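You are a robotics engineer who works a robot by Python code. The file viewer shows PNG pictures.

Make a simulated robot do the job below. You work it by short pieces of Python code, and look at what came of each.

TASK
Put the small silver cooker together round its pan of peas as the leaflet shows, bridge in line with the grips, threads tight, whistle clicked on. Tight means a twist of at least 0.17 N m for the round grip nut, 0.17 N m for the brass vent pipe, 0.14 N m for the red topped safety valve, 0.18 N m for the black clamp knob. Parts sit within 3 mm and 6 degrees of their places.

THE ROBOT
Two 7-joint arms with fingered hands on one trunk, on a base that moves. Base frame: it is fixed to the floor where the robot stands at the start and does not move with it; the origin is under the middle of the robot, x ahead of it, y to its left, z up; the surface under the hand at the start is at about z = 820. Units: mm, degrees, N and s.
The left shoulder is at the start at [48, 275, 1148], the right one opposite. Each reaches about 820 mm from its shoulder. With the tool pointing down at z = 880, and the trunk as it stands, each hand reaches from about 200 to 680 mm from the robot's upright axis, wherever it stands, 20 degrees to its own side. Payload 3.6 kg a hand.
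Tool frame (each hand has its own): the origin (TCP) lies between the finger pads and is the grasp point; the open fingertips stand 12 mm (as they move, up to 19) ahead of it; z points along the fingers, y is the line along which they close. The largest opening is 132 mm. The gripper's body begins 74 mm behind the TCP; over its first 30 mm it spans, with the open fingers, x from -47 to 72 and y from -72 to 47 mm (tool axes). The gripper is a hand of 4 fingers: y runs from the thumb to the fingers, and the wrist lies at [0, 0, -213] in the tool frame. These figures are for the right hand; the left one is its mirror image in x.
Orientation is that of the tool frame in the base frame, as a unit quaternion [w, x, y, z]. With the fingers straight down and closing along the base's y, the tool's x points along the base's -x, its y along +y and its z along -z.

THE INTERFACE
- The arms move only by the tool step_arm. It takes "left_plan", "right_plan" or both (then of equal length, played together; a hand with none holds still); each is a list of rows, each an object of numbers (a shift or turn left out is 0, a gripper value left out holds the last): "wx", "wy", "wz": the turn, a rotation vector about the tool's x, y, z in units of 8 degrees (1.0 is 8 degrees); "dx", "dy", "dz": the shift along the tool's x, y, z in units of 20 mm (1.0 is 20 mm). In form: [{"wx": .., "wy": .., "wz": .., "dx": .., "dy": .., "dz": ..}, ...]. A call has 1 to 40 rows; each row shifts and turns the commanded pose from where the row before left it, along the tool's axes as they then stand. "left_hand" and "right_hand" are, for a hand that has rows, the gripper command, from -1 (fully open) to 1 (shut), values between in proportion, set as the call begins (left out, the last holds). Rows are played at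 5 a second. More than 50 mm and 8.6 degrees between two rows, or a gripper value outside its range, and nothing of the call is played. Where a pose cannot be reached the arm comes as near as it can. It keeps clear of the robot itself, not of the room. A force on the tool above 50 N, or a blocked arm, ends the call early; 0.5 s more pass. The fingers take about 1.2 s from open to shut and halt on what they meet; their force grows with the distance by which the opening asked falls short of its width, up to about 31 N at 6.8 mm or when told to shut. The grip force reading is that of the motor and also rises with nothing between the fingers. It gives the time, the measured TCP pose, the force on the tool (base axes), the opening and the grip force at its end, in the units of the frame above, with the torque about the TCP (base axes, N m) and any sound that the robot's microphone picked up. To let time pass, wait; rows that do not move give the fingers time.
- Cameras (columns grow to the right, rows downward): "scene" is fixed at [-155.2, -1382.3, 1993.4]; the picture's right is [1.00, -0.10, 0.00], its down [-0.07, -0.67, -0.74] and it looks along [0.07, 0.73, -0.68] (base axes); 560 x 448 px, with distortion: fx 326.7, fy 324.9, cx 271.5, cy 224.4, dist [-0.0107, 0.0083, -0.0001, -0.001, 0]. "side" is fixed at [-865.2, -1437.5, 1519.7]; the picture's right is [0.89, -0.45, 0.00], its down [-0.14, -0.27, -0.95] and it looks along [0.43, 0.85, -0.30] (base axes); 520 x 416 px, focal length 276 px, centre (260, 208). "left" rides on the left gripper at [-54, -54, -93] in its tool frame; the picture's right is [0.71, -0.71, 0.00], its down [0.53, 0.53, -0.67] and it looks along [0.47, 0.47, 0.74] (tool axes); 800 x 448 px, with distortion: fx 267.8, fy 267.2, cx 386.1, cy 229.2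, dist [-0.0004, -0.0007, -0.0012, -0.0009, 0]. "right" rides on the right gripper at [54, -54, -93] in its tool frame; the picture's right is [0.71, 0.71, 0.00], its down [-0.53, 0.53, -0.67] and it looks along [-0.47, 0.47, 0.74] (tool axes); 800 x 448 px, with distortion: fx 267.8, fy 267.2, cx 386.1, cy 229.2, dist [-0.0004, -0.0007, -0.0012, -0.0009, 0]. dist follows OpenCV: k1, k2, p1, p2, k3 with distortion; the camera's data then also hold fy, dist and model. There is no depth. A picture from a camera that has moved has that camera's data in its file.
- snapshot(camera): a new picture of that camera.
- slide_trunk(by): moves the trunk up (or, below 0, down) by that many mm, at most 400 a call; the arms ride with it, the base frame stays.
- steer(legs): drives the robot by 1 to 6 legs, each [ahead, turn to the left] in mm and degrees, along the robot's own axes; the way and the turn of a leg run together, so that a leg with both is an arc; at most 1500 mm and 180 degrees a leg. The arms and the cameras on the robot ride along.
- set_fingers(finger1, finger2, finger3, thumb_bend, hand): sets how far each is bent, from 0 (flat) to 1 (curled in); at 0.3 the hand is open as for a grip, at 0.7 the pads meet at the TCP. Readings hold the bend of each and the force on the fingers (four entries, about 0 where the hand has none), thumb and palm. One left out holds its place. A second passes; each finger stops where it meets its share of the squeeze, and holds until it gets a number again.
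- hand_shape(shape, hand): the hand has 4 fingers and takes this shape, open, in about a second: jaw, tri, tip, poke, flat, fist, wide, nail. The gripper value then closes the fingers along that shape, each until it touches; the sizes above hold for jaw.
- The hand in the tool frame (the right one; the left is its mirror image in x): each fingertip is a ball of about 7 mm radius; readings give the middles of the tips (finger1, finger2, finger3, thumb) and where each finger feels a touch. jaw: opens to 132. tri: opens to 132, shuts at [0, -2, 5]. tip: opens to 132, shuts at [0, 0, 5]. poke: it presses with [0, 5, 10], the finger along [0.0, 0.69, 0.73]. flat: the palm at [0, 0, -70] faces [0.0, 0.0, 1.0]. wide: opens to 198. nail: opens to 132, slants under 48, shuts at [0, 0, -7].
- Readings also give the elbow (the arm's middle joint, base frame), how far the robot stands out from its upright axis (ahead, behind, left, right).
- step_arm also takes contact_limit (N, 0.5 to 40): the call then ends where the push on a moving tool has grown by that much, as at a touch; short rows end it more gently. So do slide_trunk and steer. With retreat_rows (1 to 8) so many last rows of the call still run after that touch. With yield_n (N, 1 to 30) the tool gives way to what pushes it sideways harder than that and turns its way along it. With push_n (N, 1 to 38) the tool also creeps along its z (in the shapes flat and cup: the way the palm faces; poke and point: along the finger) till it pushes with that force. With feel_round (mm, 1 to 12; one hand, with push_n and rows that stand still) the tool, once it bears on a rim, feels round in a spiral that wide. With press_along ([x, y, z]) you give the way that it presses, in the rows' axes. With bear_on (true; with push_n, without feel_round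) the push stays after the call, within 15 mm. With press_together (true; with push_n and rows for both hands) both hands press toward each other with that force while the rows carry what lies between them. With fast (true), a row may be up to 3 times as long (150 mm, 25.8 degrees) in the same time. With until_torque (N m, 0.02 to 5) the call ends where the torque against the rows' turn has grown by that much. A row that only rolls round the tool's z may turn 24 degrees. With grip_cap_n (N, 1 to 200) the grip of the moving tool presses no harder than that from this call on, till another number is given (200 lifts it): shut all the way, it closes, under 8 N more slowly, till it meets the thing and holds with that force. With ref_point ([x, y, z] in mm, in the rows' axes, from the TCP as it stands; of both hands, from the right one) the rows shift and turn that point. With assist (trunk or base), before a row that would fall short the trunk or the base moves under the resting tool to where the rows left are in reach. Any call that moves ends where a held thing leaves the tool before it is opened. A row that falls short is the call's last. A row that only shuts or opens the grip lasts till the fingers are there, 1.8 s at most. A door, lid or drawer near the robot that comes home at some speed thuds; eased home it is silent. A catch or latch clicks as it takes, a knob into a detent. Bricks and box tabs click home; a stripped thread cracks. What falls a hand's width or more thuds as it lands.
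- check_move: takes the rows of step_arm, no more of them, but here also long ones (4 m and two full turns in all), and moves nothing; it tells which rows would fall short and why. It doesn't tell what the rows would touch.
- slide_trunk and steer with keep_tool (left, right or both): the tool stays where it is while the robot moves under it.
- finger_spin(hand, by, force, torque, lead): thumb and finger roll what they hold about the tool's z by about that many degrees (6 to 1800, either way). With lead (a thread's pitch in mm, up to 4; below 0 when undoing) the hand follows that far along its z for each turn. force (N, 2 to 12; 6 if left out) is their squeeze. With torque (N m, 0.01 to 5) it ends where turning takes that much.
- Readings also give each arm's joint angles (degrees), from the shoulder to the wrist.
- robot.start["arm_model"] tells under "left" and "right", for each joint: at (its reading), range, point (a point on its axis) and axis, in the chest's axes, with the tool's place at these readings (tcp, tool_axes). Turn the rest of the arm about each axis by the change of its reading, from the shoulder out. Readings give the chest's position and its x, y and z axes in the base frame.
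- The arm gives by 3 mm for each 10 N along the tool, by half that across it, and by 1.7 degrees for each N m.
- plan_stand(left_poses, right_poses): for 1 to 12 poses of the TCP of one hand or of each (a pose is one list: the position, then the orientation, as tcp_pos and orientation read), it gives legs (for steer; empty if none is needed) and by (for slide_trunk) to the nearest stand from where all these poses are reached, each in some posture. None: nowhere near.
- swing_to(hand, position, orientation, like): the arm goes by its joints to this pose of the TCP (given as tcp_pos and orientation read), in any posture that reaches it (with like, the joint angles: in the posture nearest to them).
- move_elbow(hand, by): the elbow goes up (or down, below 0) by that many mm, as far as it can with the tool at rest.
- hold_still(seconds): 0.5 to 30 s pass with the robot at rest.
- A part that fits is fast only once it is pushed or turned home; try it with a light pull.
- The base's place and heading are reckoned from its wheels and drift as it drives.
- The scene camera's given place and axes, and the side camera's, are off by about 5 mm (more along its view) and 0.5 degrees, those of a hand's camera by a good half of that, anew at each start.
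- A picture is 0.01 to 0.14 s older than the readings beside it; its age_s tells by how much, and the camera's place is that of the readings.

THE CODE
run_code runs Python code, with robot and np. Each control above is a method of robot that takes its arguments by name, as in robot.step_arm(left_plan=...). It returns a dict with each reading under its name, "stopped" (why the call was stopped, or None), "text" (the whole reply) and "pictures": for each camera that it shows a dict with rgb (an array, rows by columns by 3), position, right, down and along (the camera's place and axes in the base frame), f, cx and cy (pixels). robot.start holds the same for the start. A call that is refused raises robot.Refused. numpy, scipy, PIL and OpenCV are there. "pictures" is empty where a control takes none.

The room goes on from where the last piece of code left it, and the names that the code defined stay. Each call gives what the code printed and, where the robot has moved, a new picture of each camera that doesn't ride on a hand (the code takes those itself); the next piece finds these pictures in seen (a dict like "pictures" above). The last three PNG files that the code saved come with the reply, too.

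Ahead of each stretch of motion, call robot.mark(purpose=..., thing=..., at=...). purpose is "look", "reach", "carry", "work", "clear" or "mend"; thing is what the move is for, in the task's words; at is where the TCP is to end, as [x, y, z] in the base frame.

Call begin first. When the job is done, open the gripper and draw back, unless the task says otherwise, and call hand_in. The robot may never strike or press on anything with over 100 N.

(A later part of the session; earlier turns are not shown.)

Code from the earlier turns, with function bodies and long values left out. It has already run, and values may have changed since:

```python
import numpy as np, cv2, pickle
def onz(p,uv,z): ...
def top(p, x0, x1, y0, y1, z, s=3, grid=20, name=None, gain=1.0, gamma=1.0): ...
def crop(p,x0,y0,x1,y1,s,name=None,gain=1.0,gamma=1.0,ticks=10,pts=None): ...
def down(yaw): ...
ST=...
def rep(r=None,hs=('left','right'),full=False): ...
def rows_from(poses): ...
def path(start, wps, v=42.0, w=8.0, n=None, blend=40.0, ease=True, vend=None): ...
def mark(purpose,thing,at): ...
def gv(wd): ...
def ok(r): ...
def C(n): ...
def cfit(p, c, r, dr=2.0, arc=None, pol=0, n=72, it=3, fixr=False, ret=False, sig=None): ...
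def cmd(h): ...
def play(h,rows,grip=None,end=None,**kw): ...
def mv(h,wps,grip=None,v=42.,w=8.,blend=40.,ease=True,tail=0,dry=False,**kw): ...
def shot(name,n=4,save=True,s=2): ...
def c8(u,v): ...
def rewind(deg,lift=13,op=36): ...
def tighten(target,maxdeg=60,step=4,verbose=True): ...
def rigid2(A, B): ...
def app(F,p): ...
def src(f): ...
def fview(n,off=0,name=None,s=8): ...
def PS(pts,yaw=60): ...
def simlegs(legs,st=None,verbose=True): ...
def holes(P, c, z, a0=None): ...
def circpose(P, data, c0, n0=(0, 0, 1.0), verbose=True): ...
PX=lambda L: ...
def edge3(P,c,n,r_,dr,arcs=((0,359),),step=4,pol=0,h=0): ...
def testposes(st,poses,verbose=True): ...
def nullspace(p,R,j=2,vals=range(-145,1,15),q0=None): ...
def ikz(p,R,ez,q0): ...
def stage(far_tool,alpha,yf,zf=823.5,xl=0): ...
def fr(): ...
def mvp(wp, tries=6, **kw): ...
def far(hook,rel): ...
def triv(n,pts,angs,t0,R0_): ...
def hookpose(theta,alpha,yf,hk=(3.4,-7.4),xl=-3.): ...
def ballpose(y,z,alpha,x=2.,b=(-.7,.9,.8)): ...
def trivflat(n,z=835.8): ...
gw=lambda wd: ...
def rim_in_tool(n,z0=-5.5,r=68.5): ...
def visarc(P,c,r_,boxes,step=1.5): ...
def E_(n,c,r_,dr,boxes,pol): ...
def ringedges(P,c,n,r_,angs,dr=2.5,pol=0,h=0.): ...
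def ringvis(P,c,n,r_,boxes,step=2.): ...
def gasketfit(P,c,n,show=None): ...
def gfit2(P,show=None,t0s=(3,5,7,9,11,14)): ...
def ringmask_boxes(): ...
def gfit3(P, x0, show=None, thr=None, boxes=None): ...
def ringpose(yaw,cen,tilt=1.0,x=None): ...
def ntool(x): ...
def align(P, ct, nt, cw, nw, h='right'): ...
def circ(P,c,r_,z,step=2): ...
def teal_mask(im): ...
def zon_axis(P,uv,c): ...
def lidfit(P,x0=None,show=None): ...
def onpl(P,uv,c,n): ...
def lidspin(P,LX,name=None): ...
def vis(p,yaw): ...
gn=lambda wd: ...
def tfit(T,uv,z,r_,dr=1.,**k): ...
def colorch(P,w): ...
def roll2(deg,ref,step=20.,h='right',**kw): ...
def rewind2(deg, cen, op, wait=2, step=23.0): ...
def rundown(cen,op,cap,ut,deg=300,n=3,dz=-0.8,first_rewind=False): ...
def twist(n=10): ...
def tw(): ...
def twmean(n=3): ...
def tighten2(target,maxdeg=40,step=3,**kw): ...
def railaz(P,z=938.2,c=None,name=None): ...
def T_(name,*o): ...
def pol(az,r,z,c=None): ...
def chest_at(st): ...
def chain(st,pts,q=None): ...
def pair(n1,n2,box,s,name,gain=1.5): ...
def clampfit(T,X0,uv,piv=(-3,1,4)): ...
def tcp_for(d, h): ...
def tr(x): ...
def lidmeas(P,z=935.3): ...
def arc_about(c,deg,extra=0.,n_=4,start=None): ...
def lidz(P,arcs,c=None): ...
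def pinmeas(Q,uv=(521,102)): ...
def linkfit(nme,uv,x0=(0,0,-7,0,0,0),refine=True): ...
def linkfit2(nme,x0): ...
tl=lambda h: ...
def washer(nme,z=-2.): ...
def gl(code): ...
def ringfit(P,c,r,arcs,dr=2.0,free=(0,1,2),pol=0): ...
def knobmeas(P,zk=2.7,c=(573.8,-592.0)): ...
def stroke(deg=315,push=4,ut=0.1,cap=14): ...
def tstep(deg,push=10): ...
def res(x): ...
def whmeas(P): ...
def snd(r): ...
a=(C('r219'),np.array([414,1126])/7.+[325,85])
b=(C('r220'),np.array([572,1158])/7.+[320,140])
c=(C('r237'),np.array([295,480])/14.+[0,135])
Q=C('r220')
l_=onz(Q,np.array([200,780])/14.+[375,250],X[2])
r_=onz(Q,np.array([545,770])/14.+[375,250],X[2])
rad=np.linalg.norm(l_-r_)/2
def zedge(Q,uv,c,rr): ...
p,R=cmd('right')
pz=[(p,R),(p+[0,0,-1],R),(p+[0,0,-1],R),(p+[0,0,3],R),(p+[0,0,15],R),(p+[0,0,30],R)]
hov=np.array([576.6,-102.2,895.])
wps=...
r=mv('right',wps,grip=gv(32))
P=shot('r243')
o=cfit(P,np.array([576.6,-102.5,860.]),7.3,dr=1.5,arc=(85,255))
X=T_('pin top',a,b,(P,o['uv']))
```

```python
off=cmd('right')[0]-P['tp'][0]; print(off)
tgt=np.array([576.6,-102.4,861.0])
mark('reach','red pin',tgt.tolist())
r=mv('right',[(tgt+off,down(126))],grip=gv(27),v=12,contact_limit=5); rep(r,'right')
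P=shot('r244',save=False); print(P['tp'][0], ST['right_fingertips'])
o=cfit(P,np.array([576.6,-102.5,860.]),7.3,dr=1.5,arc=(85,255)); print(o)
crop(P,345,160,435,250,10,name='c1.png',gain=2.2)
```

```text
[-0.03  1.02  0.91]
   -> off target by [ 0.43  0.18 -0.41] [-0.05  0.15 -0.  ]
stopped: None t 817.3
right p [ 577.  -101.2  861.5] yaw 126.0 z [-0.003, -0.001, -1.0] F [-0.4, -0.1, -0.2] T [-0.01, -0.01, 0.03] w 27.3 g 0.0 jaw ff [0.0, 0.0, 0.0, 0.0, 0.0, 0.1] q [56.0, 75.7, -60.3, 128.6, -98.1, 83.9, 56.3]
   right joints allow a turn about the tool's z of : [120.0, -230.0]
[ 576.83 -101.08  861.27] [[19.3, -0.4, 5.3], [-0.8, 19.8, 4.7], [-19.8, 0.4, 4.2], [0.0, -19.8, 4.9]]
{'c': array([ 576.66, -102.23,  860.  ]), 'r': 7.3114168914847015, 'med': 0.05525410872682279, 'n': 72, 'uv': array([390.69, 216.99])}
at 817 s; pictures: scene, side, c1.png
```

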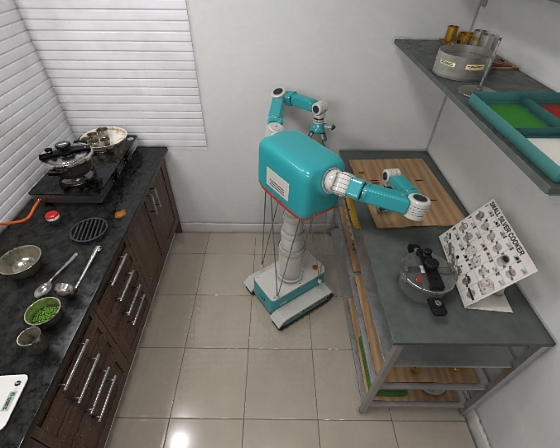

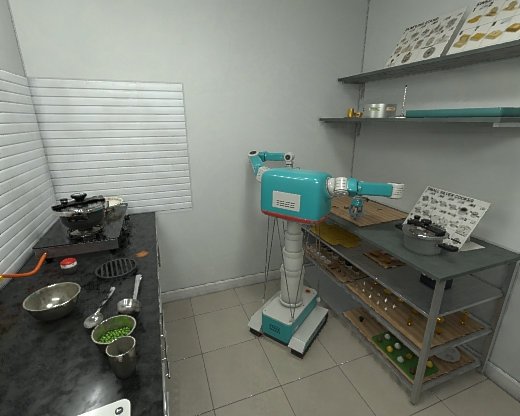

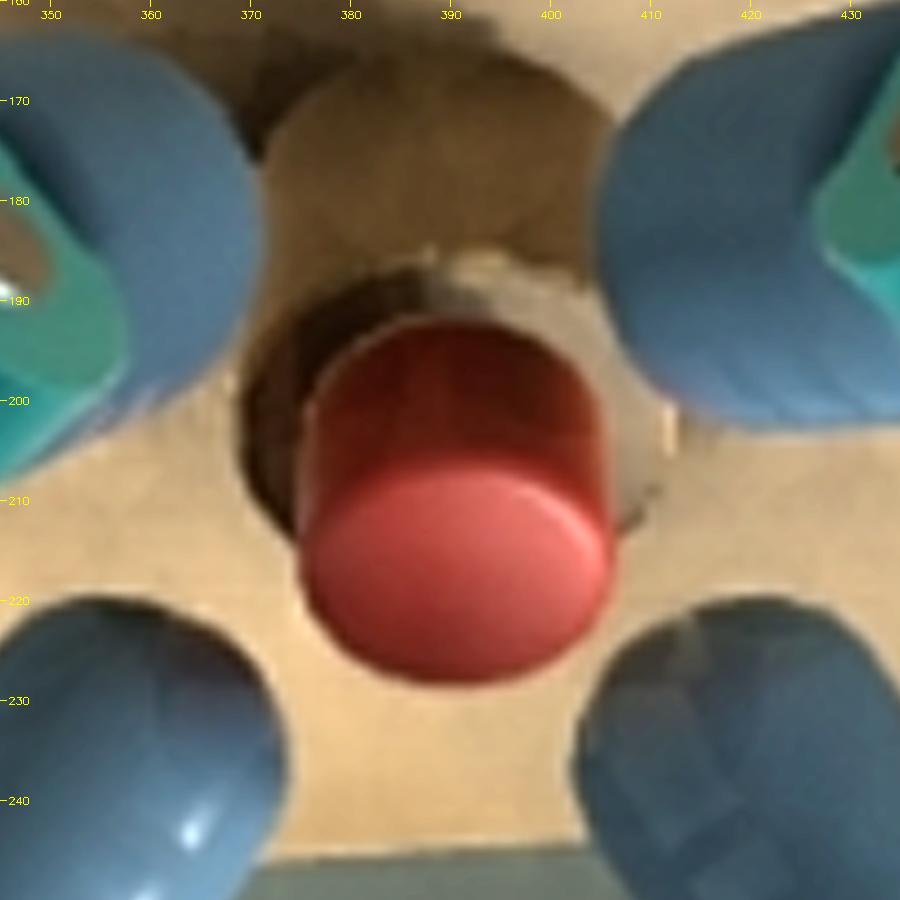

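```python
p,R=cmd('right'); d=np.array([-0.2,-1.0,-0.3]); dt=R.T@d
r=play('right',[dict(dx=float(dt[0]/20),dy=float(dt[1]/20),dz=float(dt[2]/20))]+[dict(dx=0.)]*5,1,(p+d,R),grip_cap_n=8); rep(r,'right'); print(ST['right_fingertips'])
P=shot('r245',save=False); tp,tR=P['tp']; print(tp)
crop(P,345,160,435,250,10,name='c1.png',gain=2.2)
```

```text
stopped: None t 818.9
right p [ 577.1 -102.3  860.8] yaw 126.0 z [-0.002, 0.001, -1.0] F [-0.2, 0.0, 2.9] T [-0.02, 0.05, -0.02] w 9.8 g 8.2 jaw ff [8.0, 7.2, 9.0, 0.1, 6.7, 0.1] q [55.9, 75.9, -60.2, 128.8, -98.1, 83.8, 56.2]
   left_mean force : [-0.21, 0.1, 0.08]
   right_mean force : [-0.12, -0.01, 1.86]
   right_touch : [[10.6, 0.2, 9.6], [0.3, 8.2, 6.4], [-8.4, -0.1, 10.8], [-0.3, -6.7, 5.4]]
   right joints allow a turn about the tool's z of : [120.0, -230.0]
[[12.0, 0.0, 5.8], [-0.1, 12.5, 5.4], [-12.5, 0.3, 6.2], [0.1, -10.4, 5.3]]
[ 577.04 -102.19  861.05]
at 819 s; pictures: scene, side, c1.png
```

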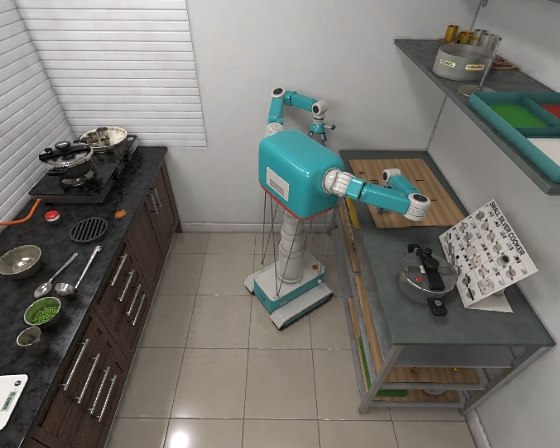

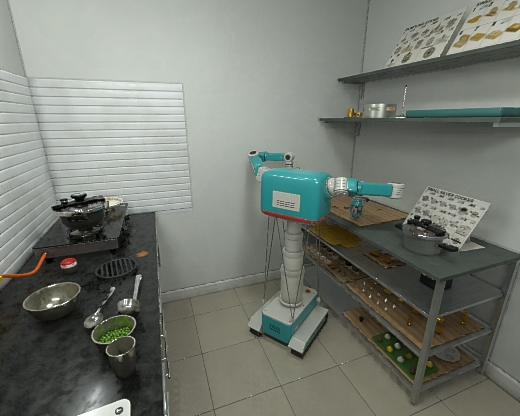

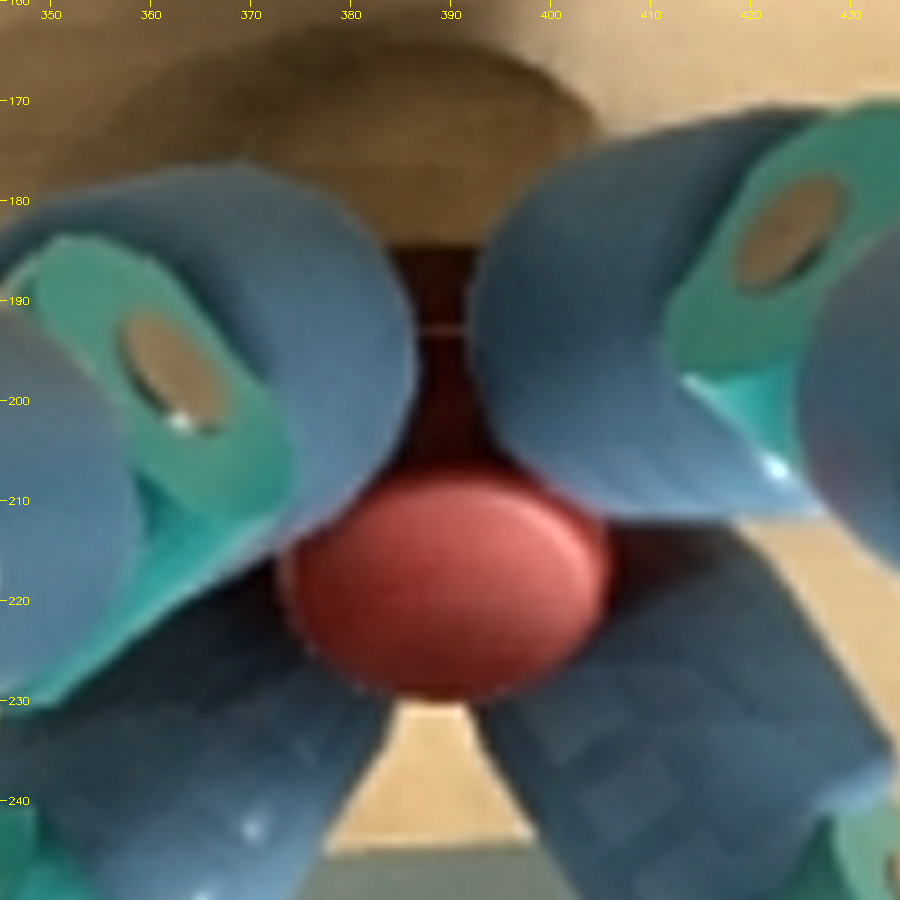

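```python
p,R=cmd('right')
mark('carry','red pin',[565.8,-652.3,1003])
r=mv('right',[(p+[0,0,28],R)],v=7); rep(r,'right'); print(ST['right_fingertips'])
P=shot('r246',save=False); tp,tR=P['tp']; print(tp)
crop(P,345,130,435,250,9,name='c1.png',gain=2.2)
```

```text
-> off target by [0.73 1.18 1.39] [-0.05  0.15 -0.  ]
stopped: None t 820.5
right p [ 577.1 -101.2  891. ] yaw 126.0 z [-0.003, -0.001, -1.0] F [-0.8, -0.6, 0.7] T [0.04, -0.03, 0.02] w 9.9 g 8.3 jaw ff [7.2, 7.3, 7.4, 0.0, 7.4, 0.0] q [58.6, 77.3, -57.9, 129.6, -93.7, 86.2, 56.3]
   right_touch : [[6.6, -0.4, 5.0], [1.1, 6.7, 5.3], [-7.0, 0.5, 4.8], [0.0, -6.3, 5.1]]
   right joints allow a turn about the tool's z of : [110.0, -220.0]
[[12.0, 0.0, 5.8], [-0.1, 12.5, 5.4], [-11.4, -0.1, 5.2], [0.1, -10.4, 5.3]]
[ 576.61 -100.9   889.77]
at 821 s; pictures: scene, side, c1.png
```

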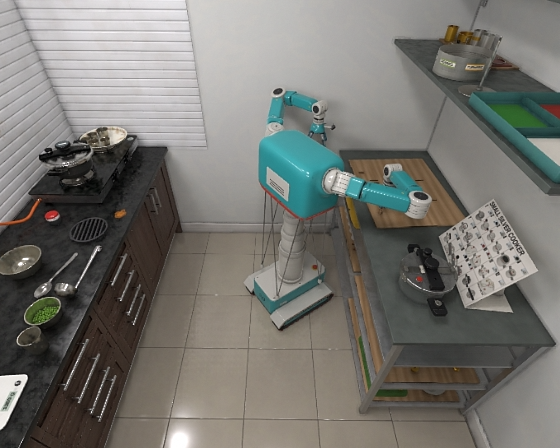

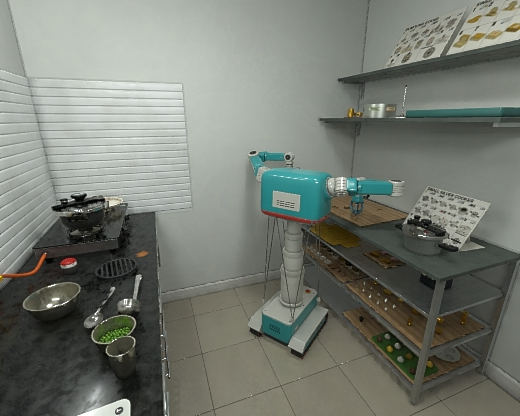

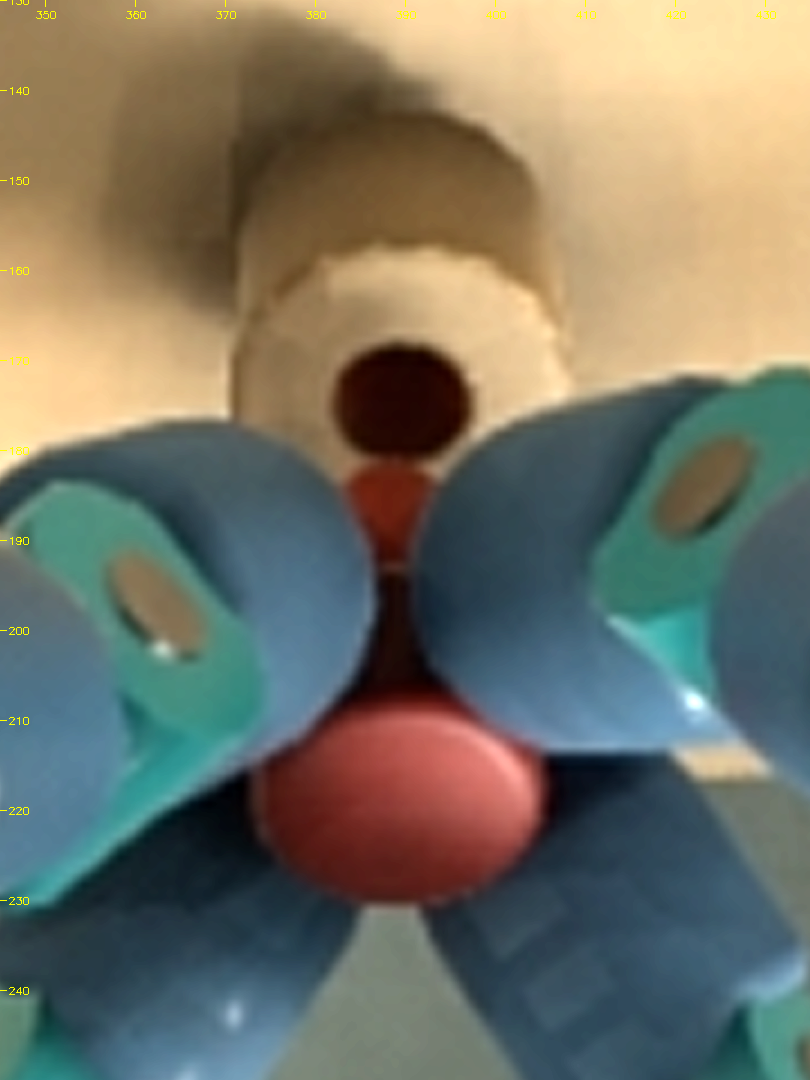

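```python
tgt=np.array([565.8,-652.3,1000.])
mark('carry','red pin',tgt.tolist())
p,R=cmd('right')
wps=[(p+[5,-25,50],R),(np.array([608,-300,1015.]),R),(np.array([600,-480,1042.]),R),(tgt+[1,6,36],R),(tgt+[0,0,2],R)]
r=mv('right',wps,v=38,blend=28); rep(r,'right'); print(ST['right_fingertips'])
P=shot('r247'); tp,tR=P['tp']; print(tp)
crop(P,345,130,435,250,9,name='c1.png',gain=2.0)
h=cfit(P,np.array([565.8,-652.3,958.]),5.2,dr=2); print(h)
w=cfit(P,np.array([tp[0],tp[1],tp[2]-1.0]),7.3,dr=1.2,arc=np.r_[np.linspace(75,100,8),np.linspace(150,195,15),np.linspace(245,265,8),np.linspace(-20,5,8)]); print(w)
```

```text
-> off target by [-1.6 -0.5  1.2] [ 0.05  0.1  -0.  ]
stopped: None t 824.6
right p [ 564.2 -652.8 1003.2] yaw 126.0 z [-0.002, 0.001, -1.0] F [0.5, -0.2, 0.3] T [-0.02, 0.03, -0.01] w 9.9 g 7.8 jaw ff [7.4, 7.0, 6.8, 0.0, 7.2, 0.0] q [63.7, 135.1, -98.2, 73.8, -54.6, 76.4, -62.9]
   right_touch : [[7.1, -0.6, 5.3], [0.1, 7.6, 4.9], [-7.8, -0.1, 5.1], [0.4, -6.9, 4.6]]
   right joints allow a turn about the tool's z of : [290.0, -110.0]
[[11.1, -0.1, 5.0], [-0.1, 12.5, 5.4], [-11.4, -0.1, 5.2], [0.1, -10.4, 5.3]]
[ 564.1  -652.74 1003.11]
{'c': array([ 564.5 , -652.87,  958.  ]), 'r': 5.164766384401836, 'med': 0.09049730261958677, 'n': 72, 'uv': array([388.01, 168.53])}
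{'c': array([ 562.56, -653.18, 1002.11]), 'r': 6.737280223239489, 'med': 0.14632978669032415, 'n': 39, 'uv': array([389.63, 219.8 ])}
at 825 s; pictures: scene, side, r247.png, c1.png
```

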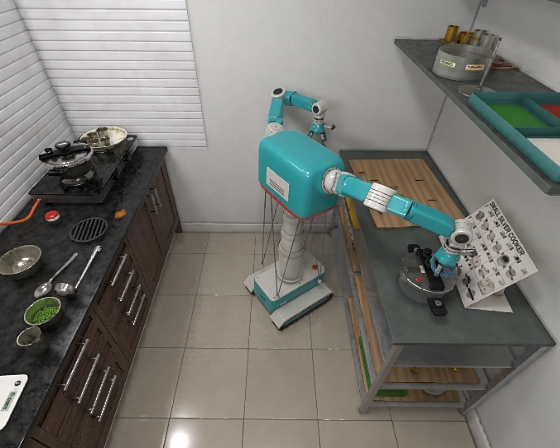

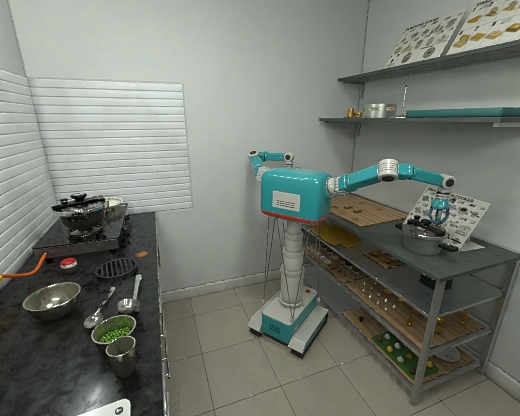

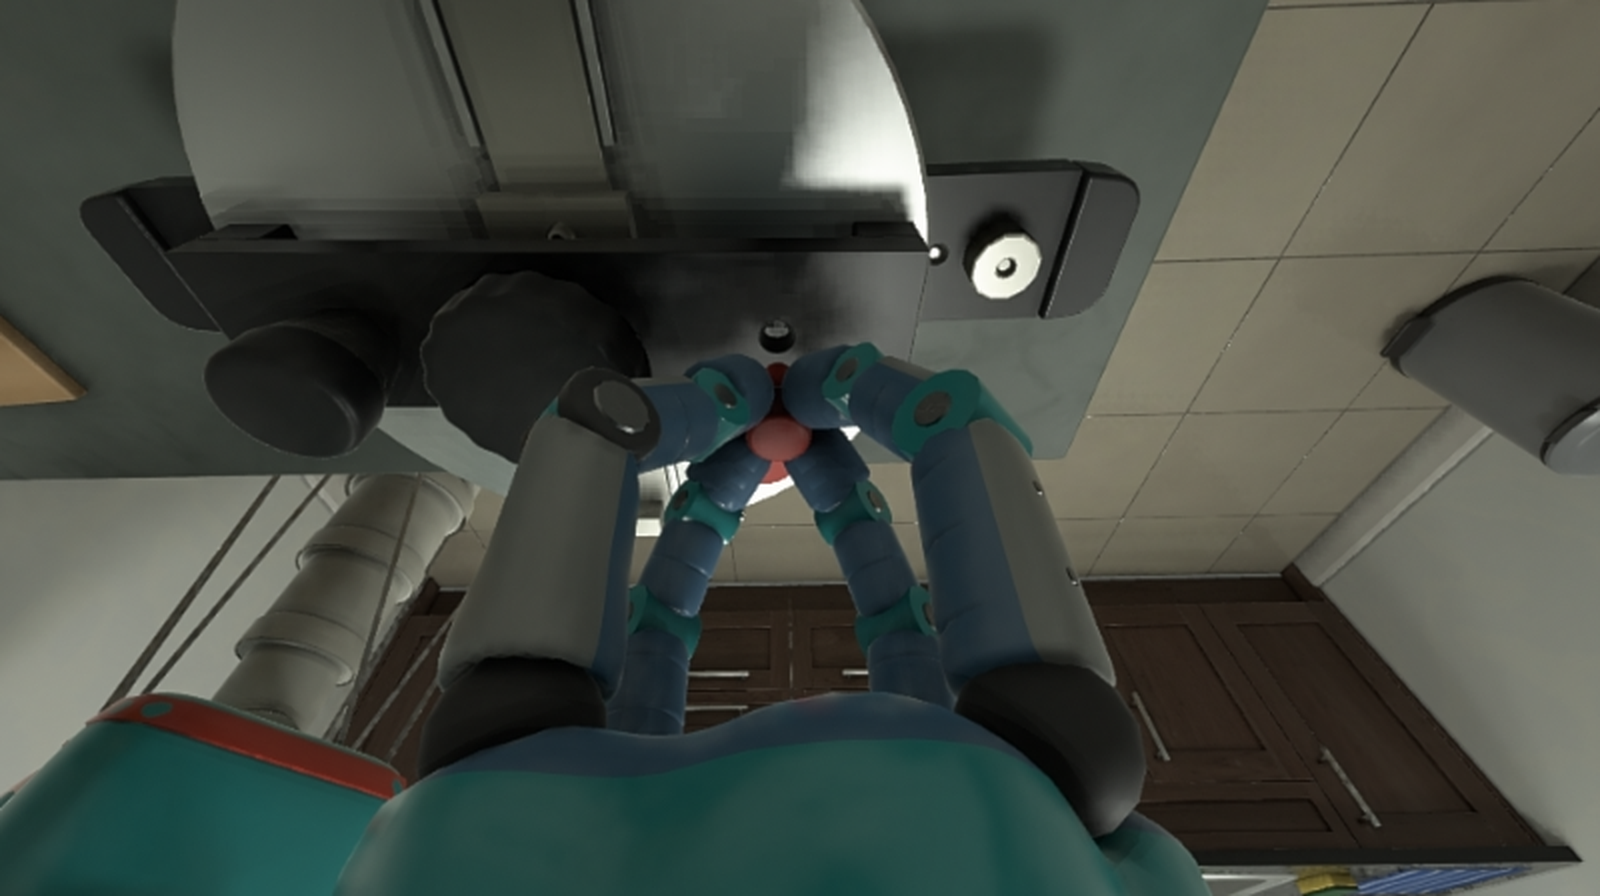

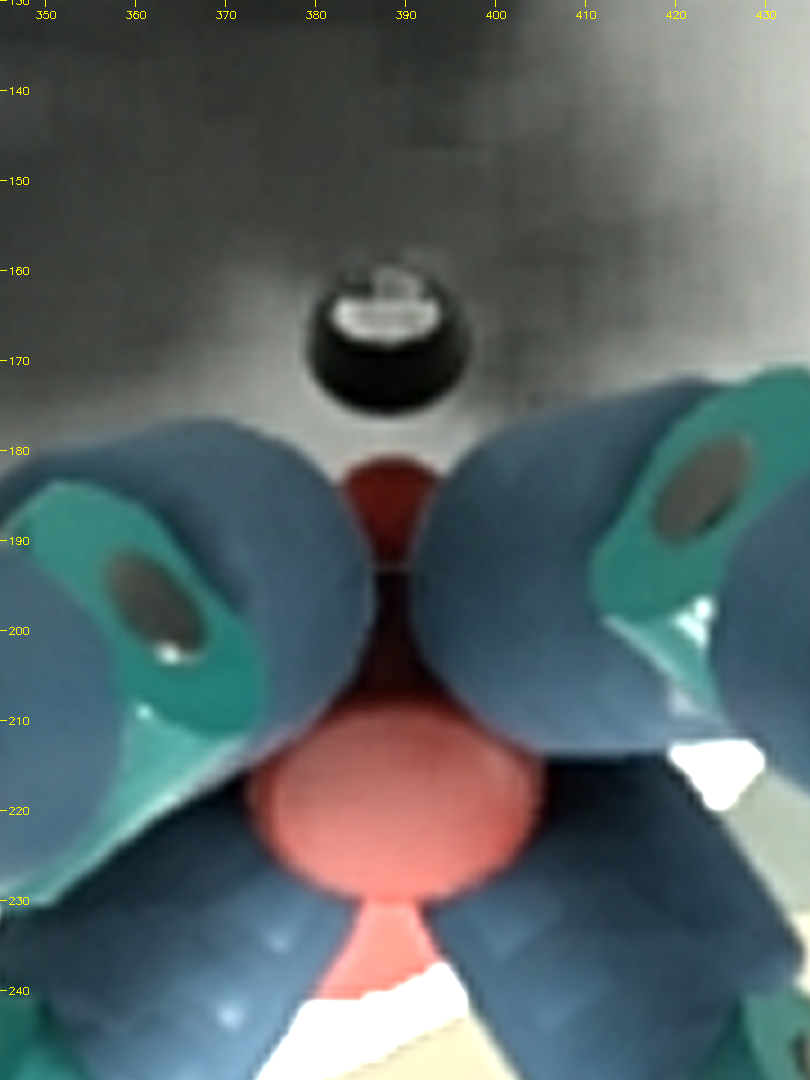

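```python
p,R=cmd('right')
mark('carry','red pin',[564.9,-652.7,970.5])
r=mv('right',[(p+[0.7,0,-12],R),(p+[0.7,0,-36],R)],v=4,blend=4,ease=False,contact_limit=2.5); rep(r,'right'); print(snd(r),ST['right_fingertips'])
P=shot('r248'); tp,tR=P['tp']; print(tp,cmd('right')[0])
crop(P,345,150,435,250,9,name='c1.png',gain=2.0)
```

```text
-> off target by [-0.4  1.3  5. ] [ 0.05  0.1  -0.  ]
stopped: stopped in row 10 (right hand): the force on the tool changed by as much as was asked; the commanded pose now lies on the row's line, as far along as the tool got t 827.2
right p [ 566.1 -651.   971. ] yaw 126.0 z [-0.002, 0.001, -1.0] F [-0.3, 0.7, 2.2] T [0.02, 0.06, -0.04] w 9.8 g 7.8 jaw ff [7.7, 7.9, 10.3, 0.0, 7.2, 0.1] q [64.0, 133.2, -103.2, 75.0, -53.1, 71.0, -63.0]
   right_touch : [[7.3, -0.4, 4.6], [0.6, 7.9, 5.0], [-8.2, 0.1, 7.2], [-0.2, -6.9, 5.3]]
   right joints allow a turn about the tool's z of : [290.0, -110.0]
   stopped in row 10 (right hand) : the force on the tool changed by as much as was asked; the commanded pose now lies on the row's line, as far along as the tool got
[] [[11.1, -0.1, 5.0], [-0.1, 12.5, 5.4], [-11.4, -0.1, 5.2], [0.1, -10.4, 5.3]]
[ 566.97 -651.21  971.1 ] [ 566.94 -652.02  970.83]
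at 827 s; pictures: scene, side, r248.png, c1.png
```

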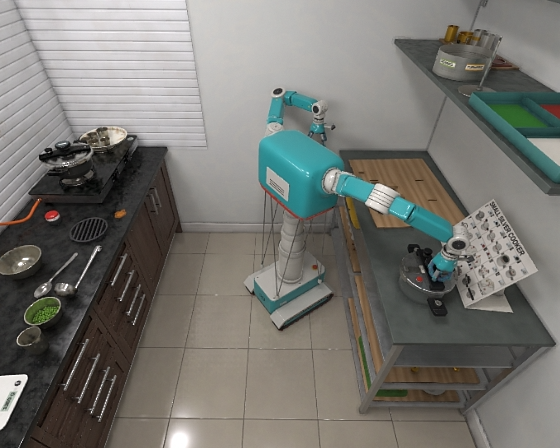

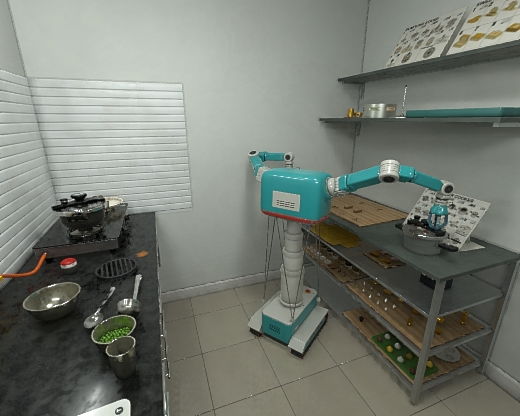

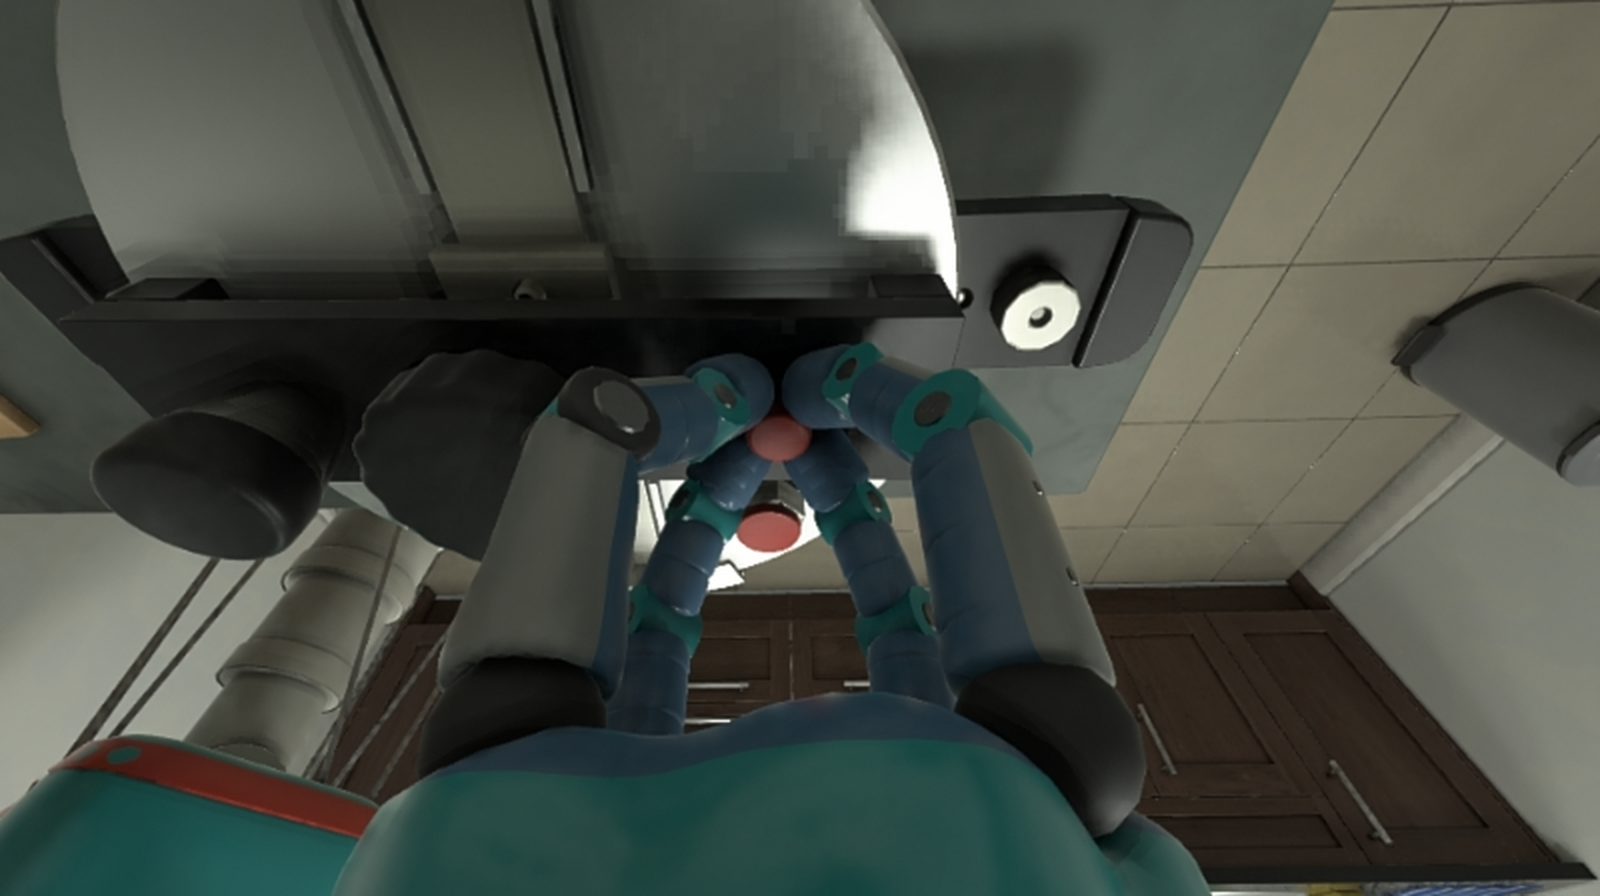

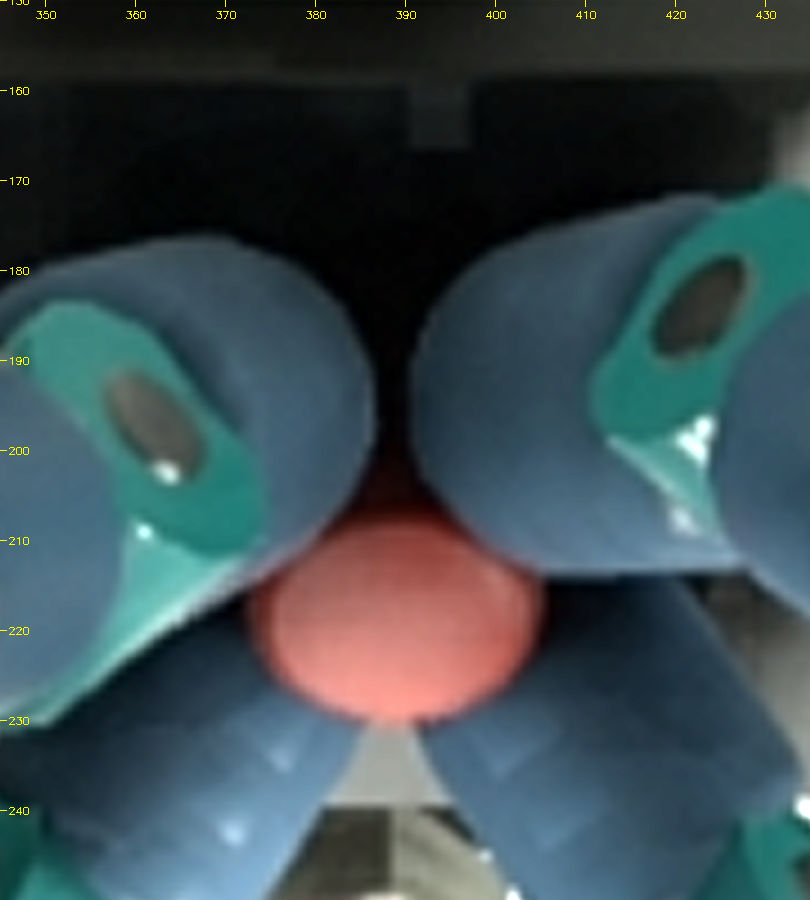

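```python
p,R=cmd('right')
mark('clear','red pin',[566,-652,1005])
pz=[(p,R),(p+[-0.6,-0.4,1.0],R),(p+[-0.6,-0.4,1.0],R),(p+[-0.6,-0.4,1.5],R),(p+[-0.6,-0.4,7],R),(p+[-0.6,-0.4,20],R),(p+[-0.6,-0.4,34],R)]
r=play('right',rows_from(pz),gv(26),pz[-1]); rep(r,'right'); print(snd(r))
P=shot('r249'); tp,tR=P['tp']; print(tp)
crop(P,350,130,430,220,11,name='c1.png',gain=2.0)
```

```text
stopped: None t 828.9
right p [ 566.4 -652.3 1005.4] yaw 126.0 z [-0.003, -0.001, -1.0] F [0.1, -1.1, -0.2] T [0.01, -0.01, -0.01] w 24.8 g 0.1 jaw ff [0.1, 0.0, 0.0, 0.0, 0.0, 0.1] q [62.4, 134.8, -97.3, 73.4, -53.9, 76.4, -63.0]
   right joints allow a turn about the tool's z of : [290.0, -110.0]
[]
[ 566.48 -652.15 1004.91]
at 829 s; pictures: scene, side, r249.png, c1.png
```

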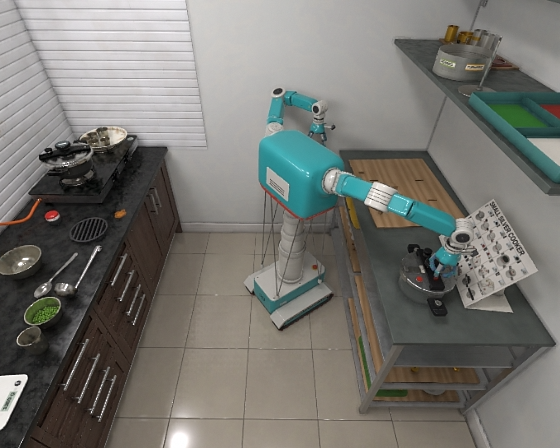

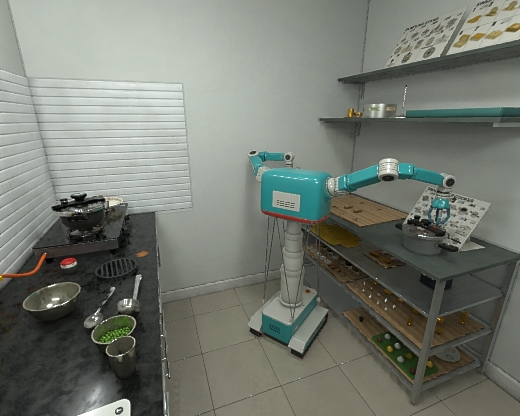

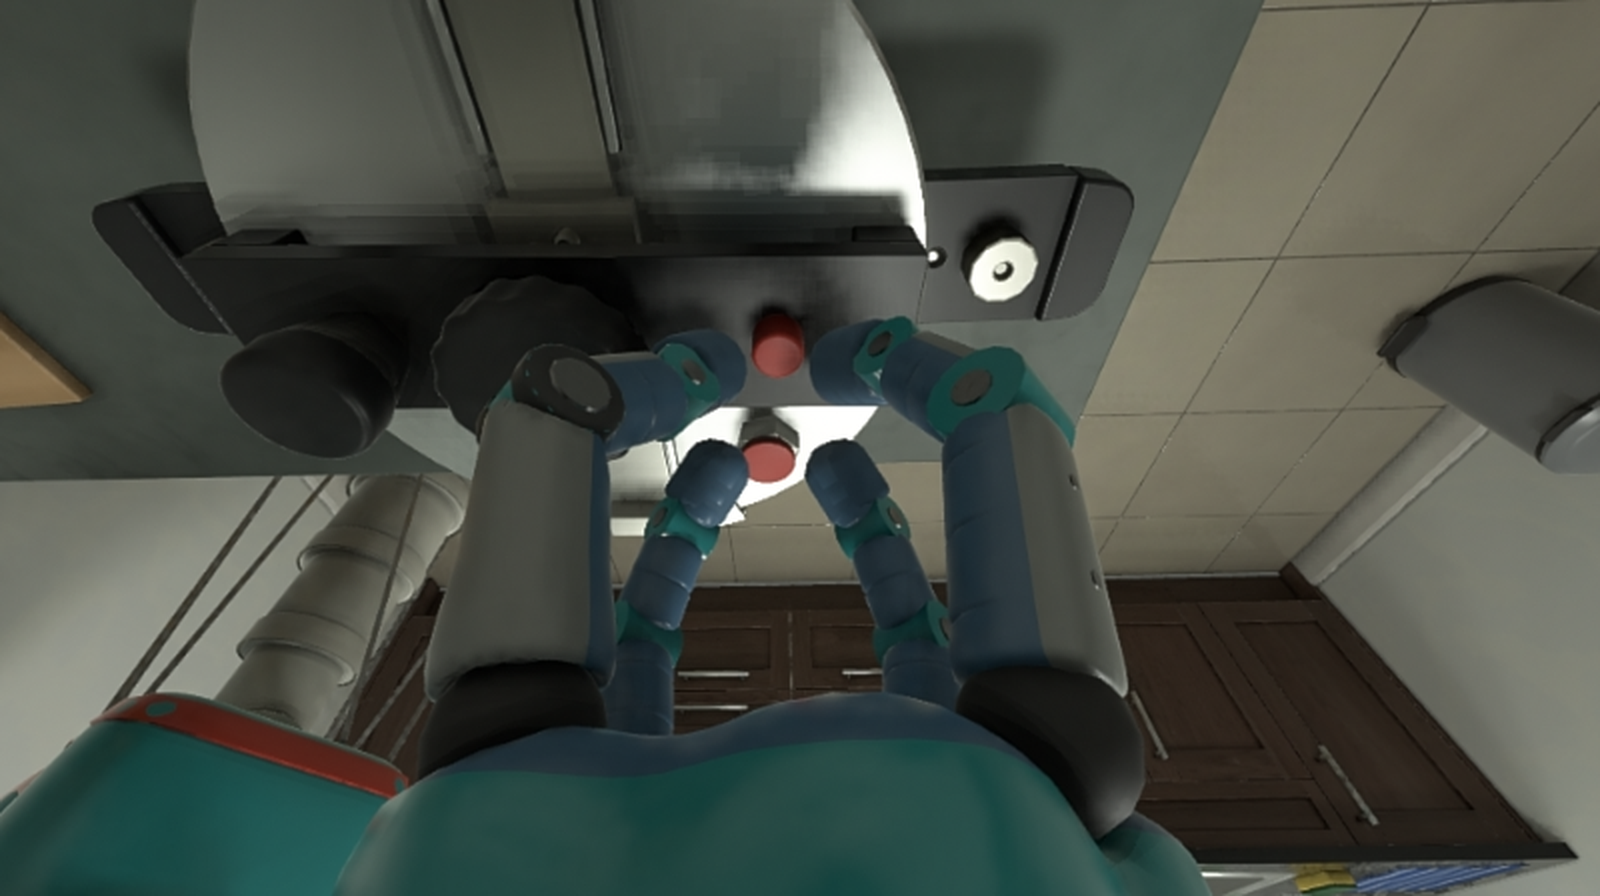

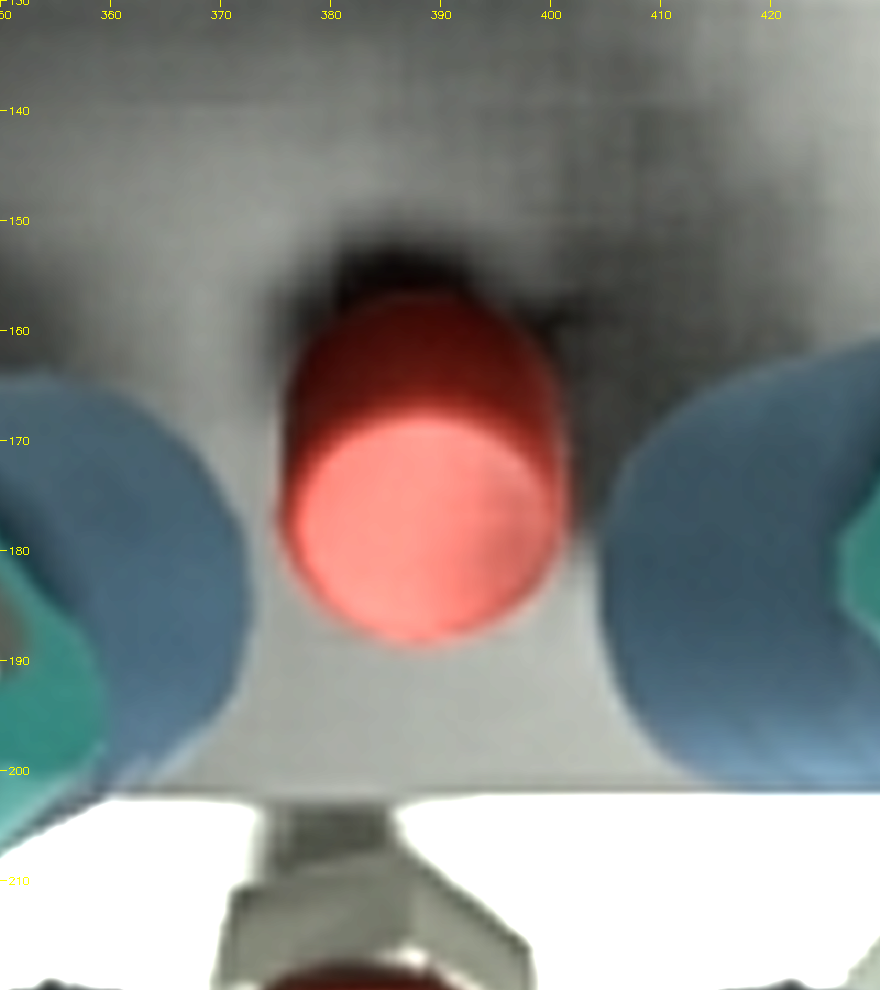

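```python
for z in (967,968.7,970.5):
    o=cfit(P,np.array([565.8,-652.3,z]),7.3,dr=1.5,arc=(85,255)); print(z,o['c'],o['r'])
Q=C('r247')
for PP in (Q,P):
    nut=cfit(PP,np.array([555,-731.5,912.]),11.7,dr=3); 
    l=cfit(PP,np.array([574.5,-592.5,935.1]),107.15,dr=2.5,arc=np.r_[np.linspace(35,78,30),np.linspace(-90,-40,30),np.linspace(135,150,8)])
    print('nut',nut['c'],nut['r'],'lid',l['c'],l['r'],'dist',np.linalg.norm((l['c']-nut['c'])[:2]),'az',np.degrees(np.arctan2(*(l['c']-nut['c'])[:2][::-1])))
print('head bottom z',[round(z,1) for z in np.arange(955,963,.1) if abs(np.linalg.norm(onz(P,np.array([388.5,156.3]),z)[:2]-np.array([565.8,-652.3]))-7.3)<0.04])
top(P,500,680,-780,-400,958,s=4,grid=20,name='c1.png',gain=1.4)
```

```text
967 [ 564.61 -652.56  967.  ] 6.601869699345666
968.7 [ 565.63 -652.7   968.7 ] 6.5153479741052065
970.5 [ 566.72 -652.85  970.5 ] 6.431010173550636
nut [ 553.29 -732.98  912.  ] 11.31276140230375 lid [ 574.11 -592.93  935.1 ] 107.17739315794331 dist 141.58925413819662 az 81.54195161227582
nut [ 553.55 -732.41  912.  ] 11.300743519373444 lid [ 574.06 -592.95  935.1 ] 106.86080978292586 dist 140.95877681501972 az 81.63346188171641
head bottom z [np.float64(957.0)]
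at 829 s; pictures: c1.png
```

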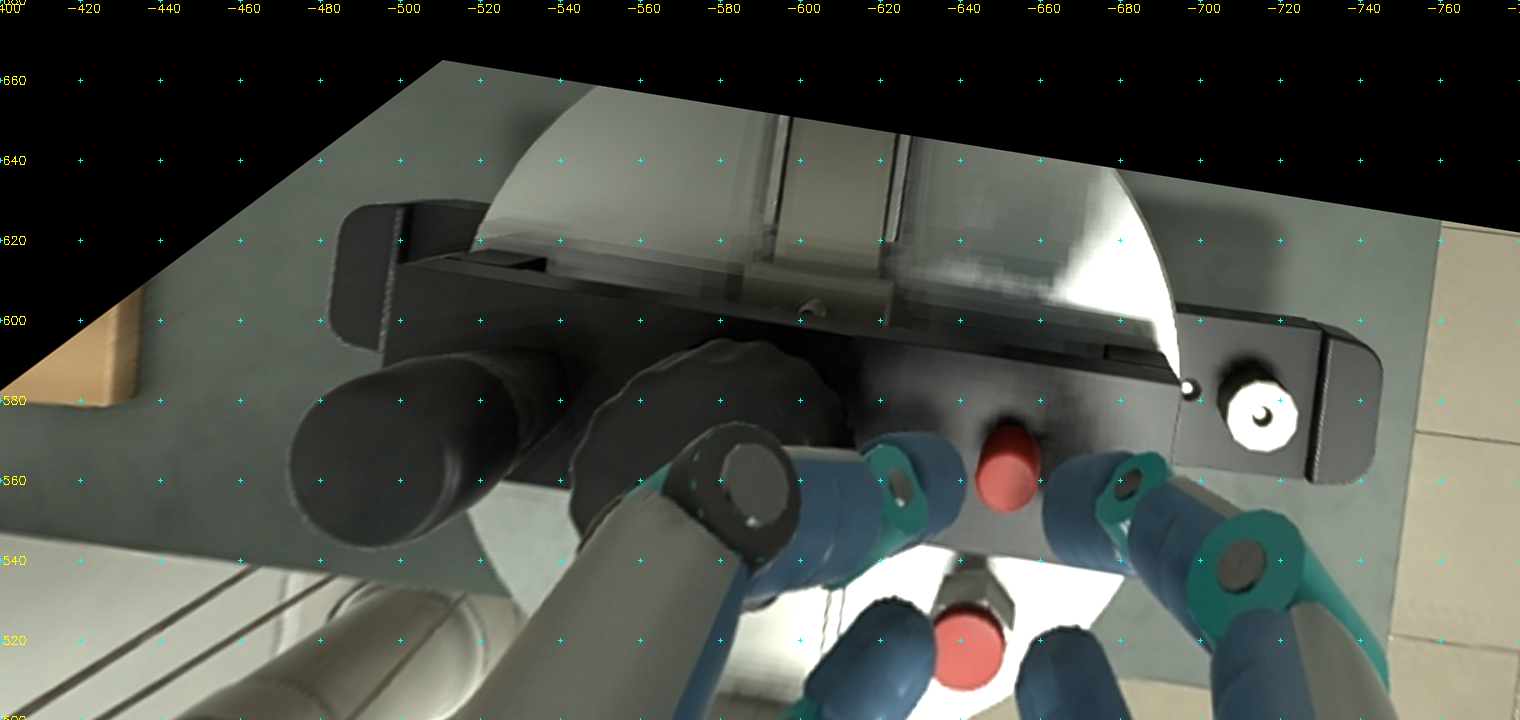

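```python
p,R=cmd('right')
end=np.array([590,-530,1105.])
mark('clear','small silver cooker',end.tolist())
wps=[(p+[2,4,50],R),(end,R)]
ck=robot.check_move(right_plan=rows_from(path((p,R),wps,v=32,blend=30))); print(ck['text'][:160]); assert ok(ck)
r=mv('right',wps,grip=-1,v=32,blend=30,tail=1); rep(r,'right'); print(snd(r))
P=shot('r250')
S=robot.snapshot(camera='scene')['pictures']['scene']
crop(S,340,140,560,340,5,name='c1.png',gain=1.2)
S2=robot.snapshot(camera='side')['pictures']['side']
crop(S2,385,195,475,275,11,name='c2.png',gain=1.4)
```

```text
every row is in reach
right fingertips at the last pose, as now bent (base frame): [[602.0, -546.0, 1100.0], [574.0, -542.0, 1099.0], [578.0, -514.0, 1099.0], [
   -> off target by [-0.5  0.5  1. ] [-0.05  0.15  0.02]
stopped: None t 830.8
right p [ 589.5 -529.5 1106. ] yaw 126.0 z [-0.003, -0.001, -1.0] F [0.1, -0.4, 0.6] T [-0.01, 0.0, -0.02] w 131.6 g 0.0 jaw ff [0.1, 0.0, 0.1, 0.0, 0.0, 0.0] q [56.5, 140.3, -68.2, 89.7, -56.5, 90.4, -40.1]
   right joints allow a turn about the tool's z of : [220.0, -140.0]
[]
at 831 s; pictures: scene, side, r250.png, c1.png, c2.png
```

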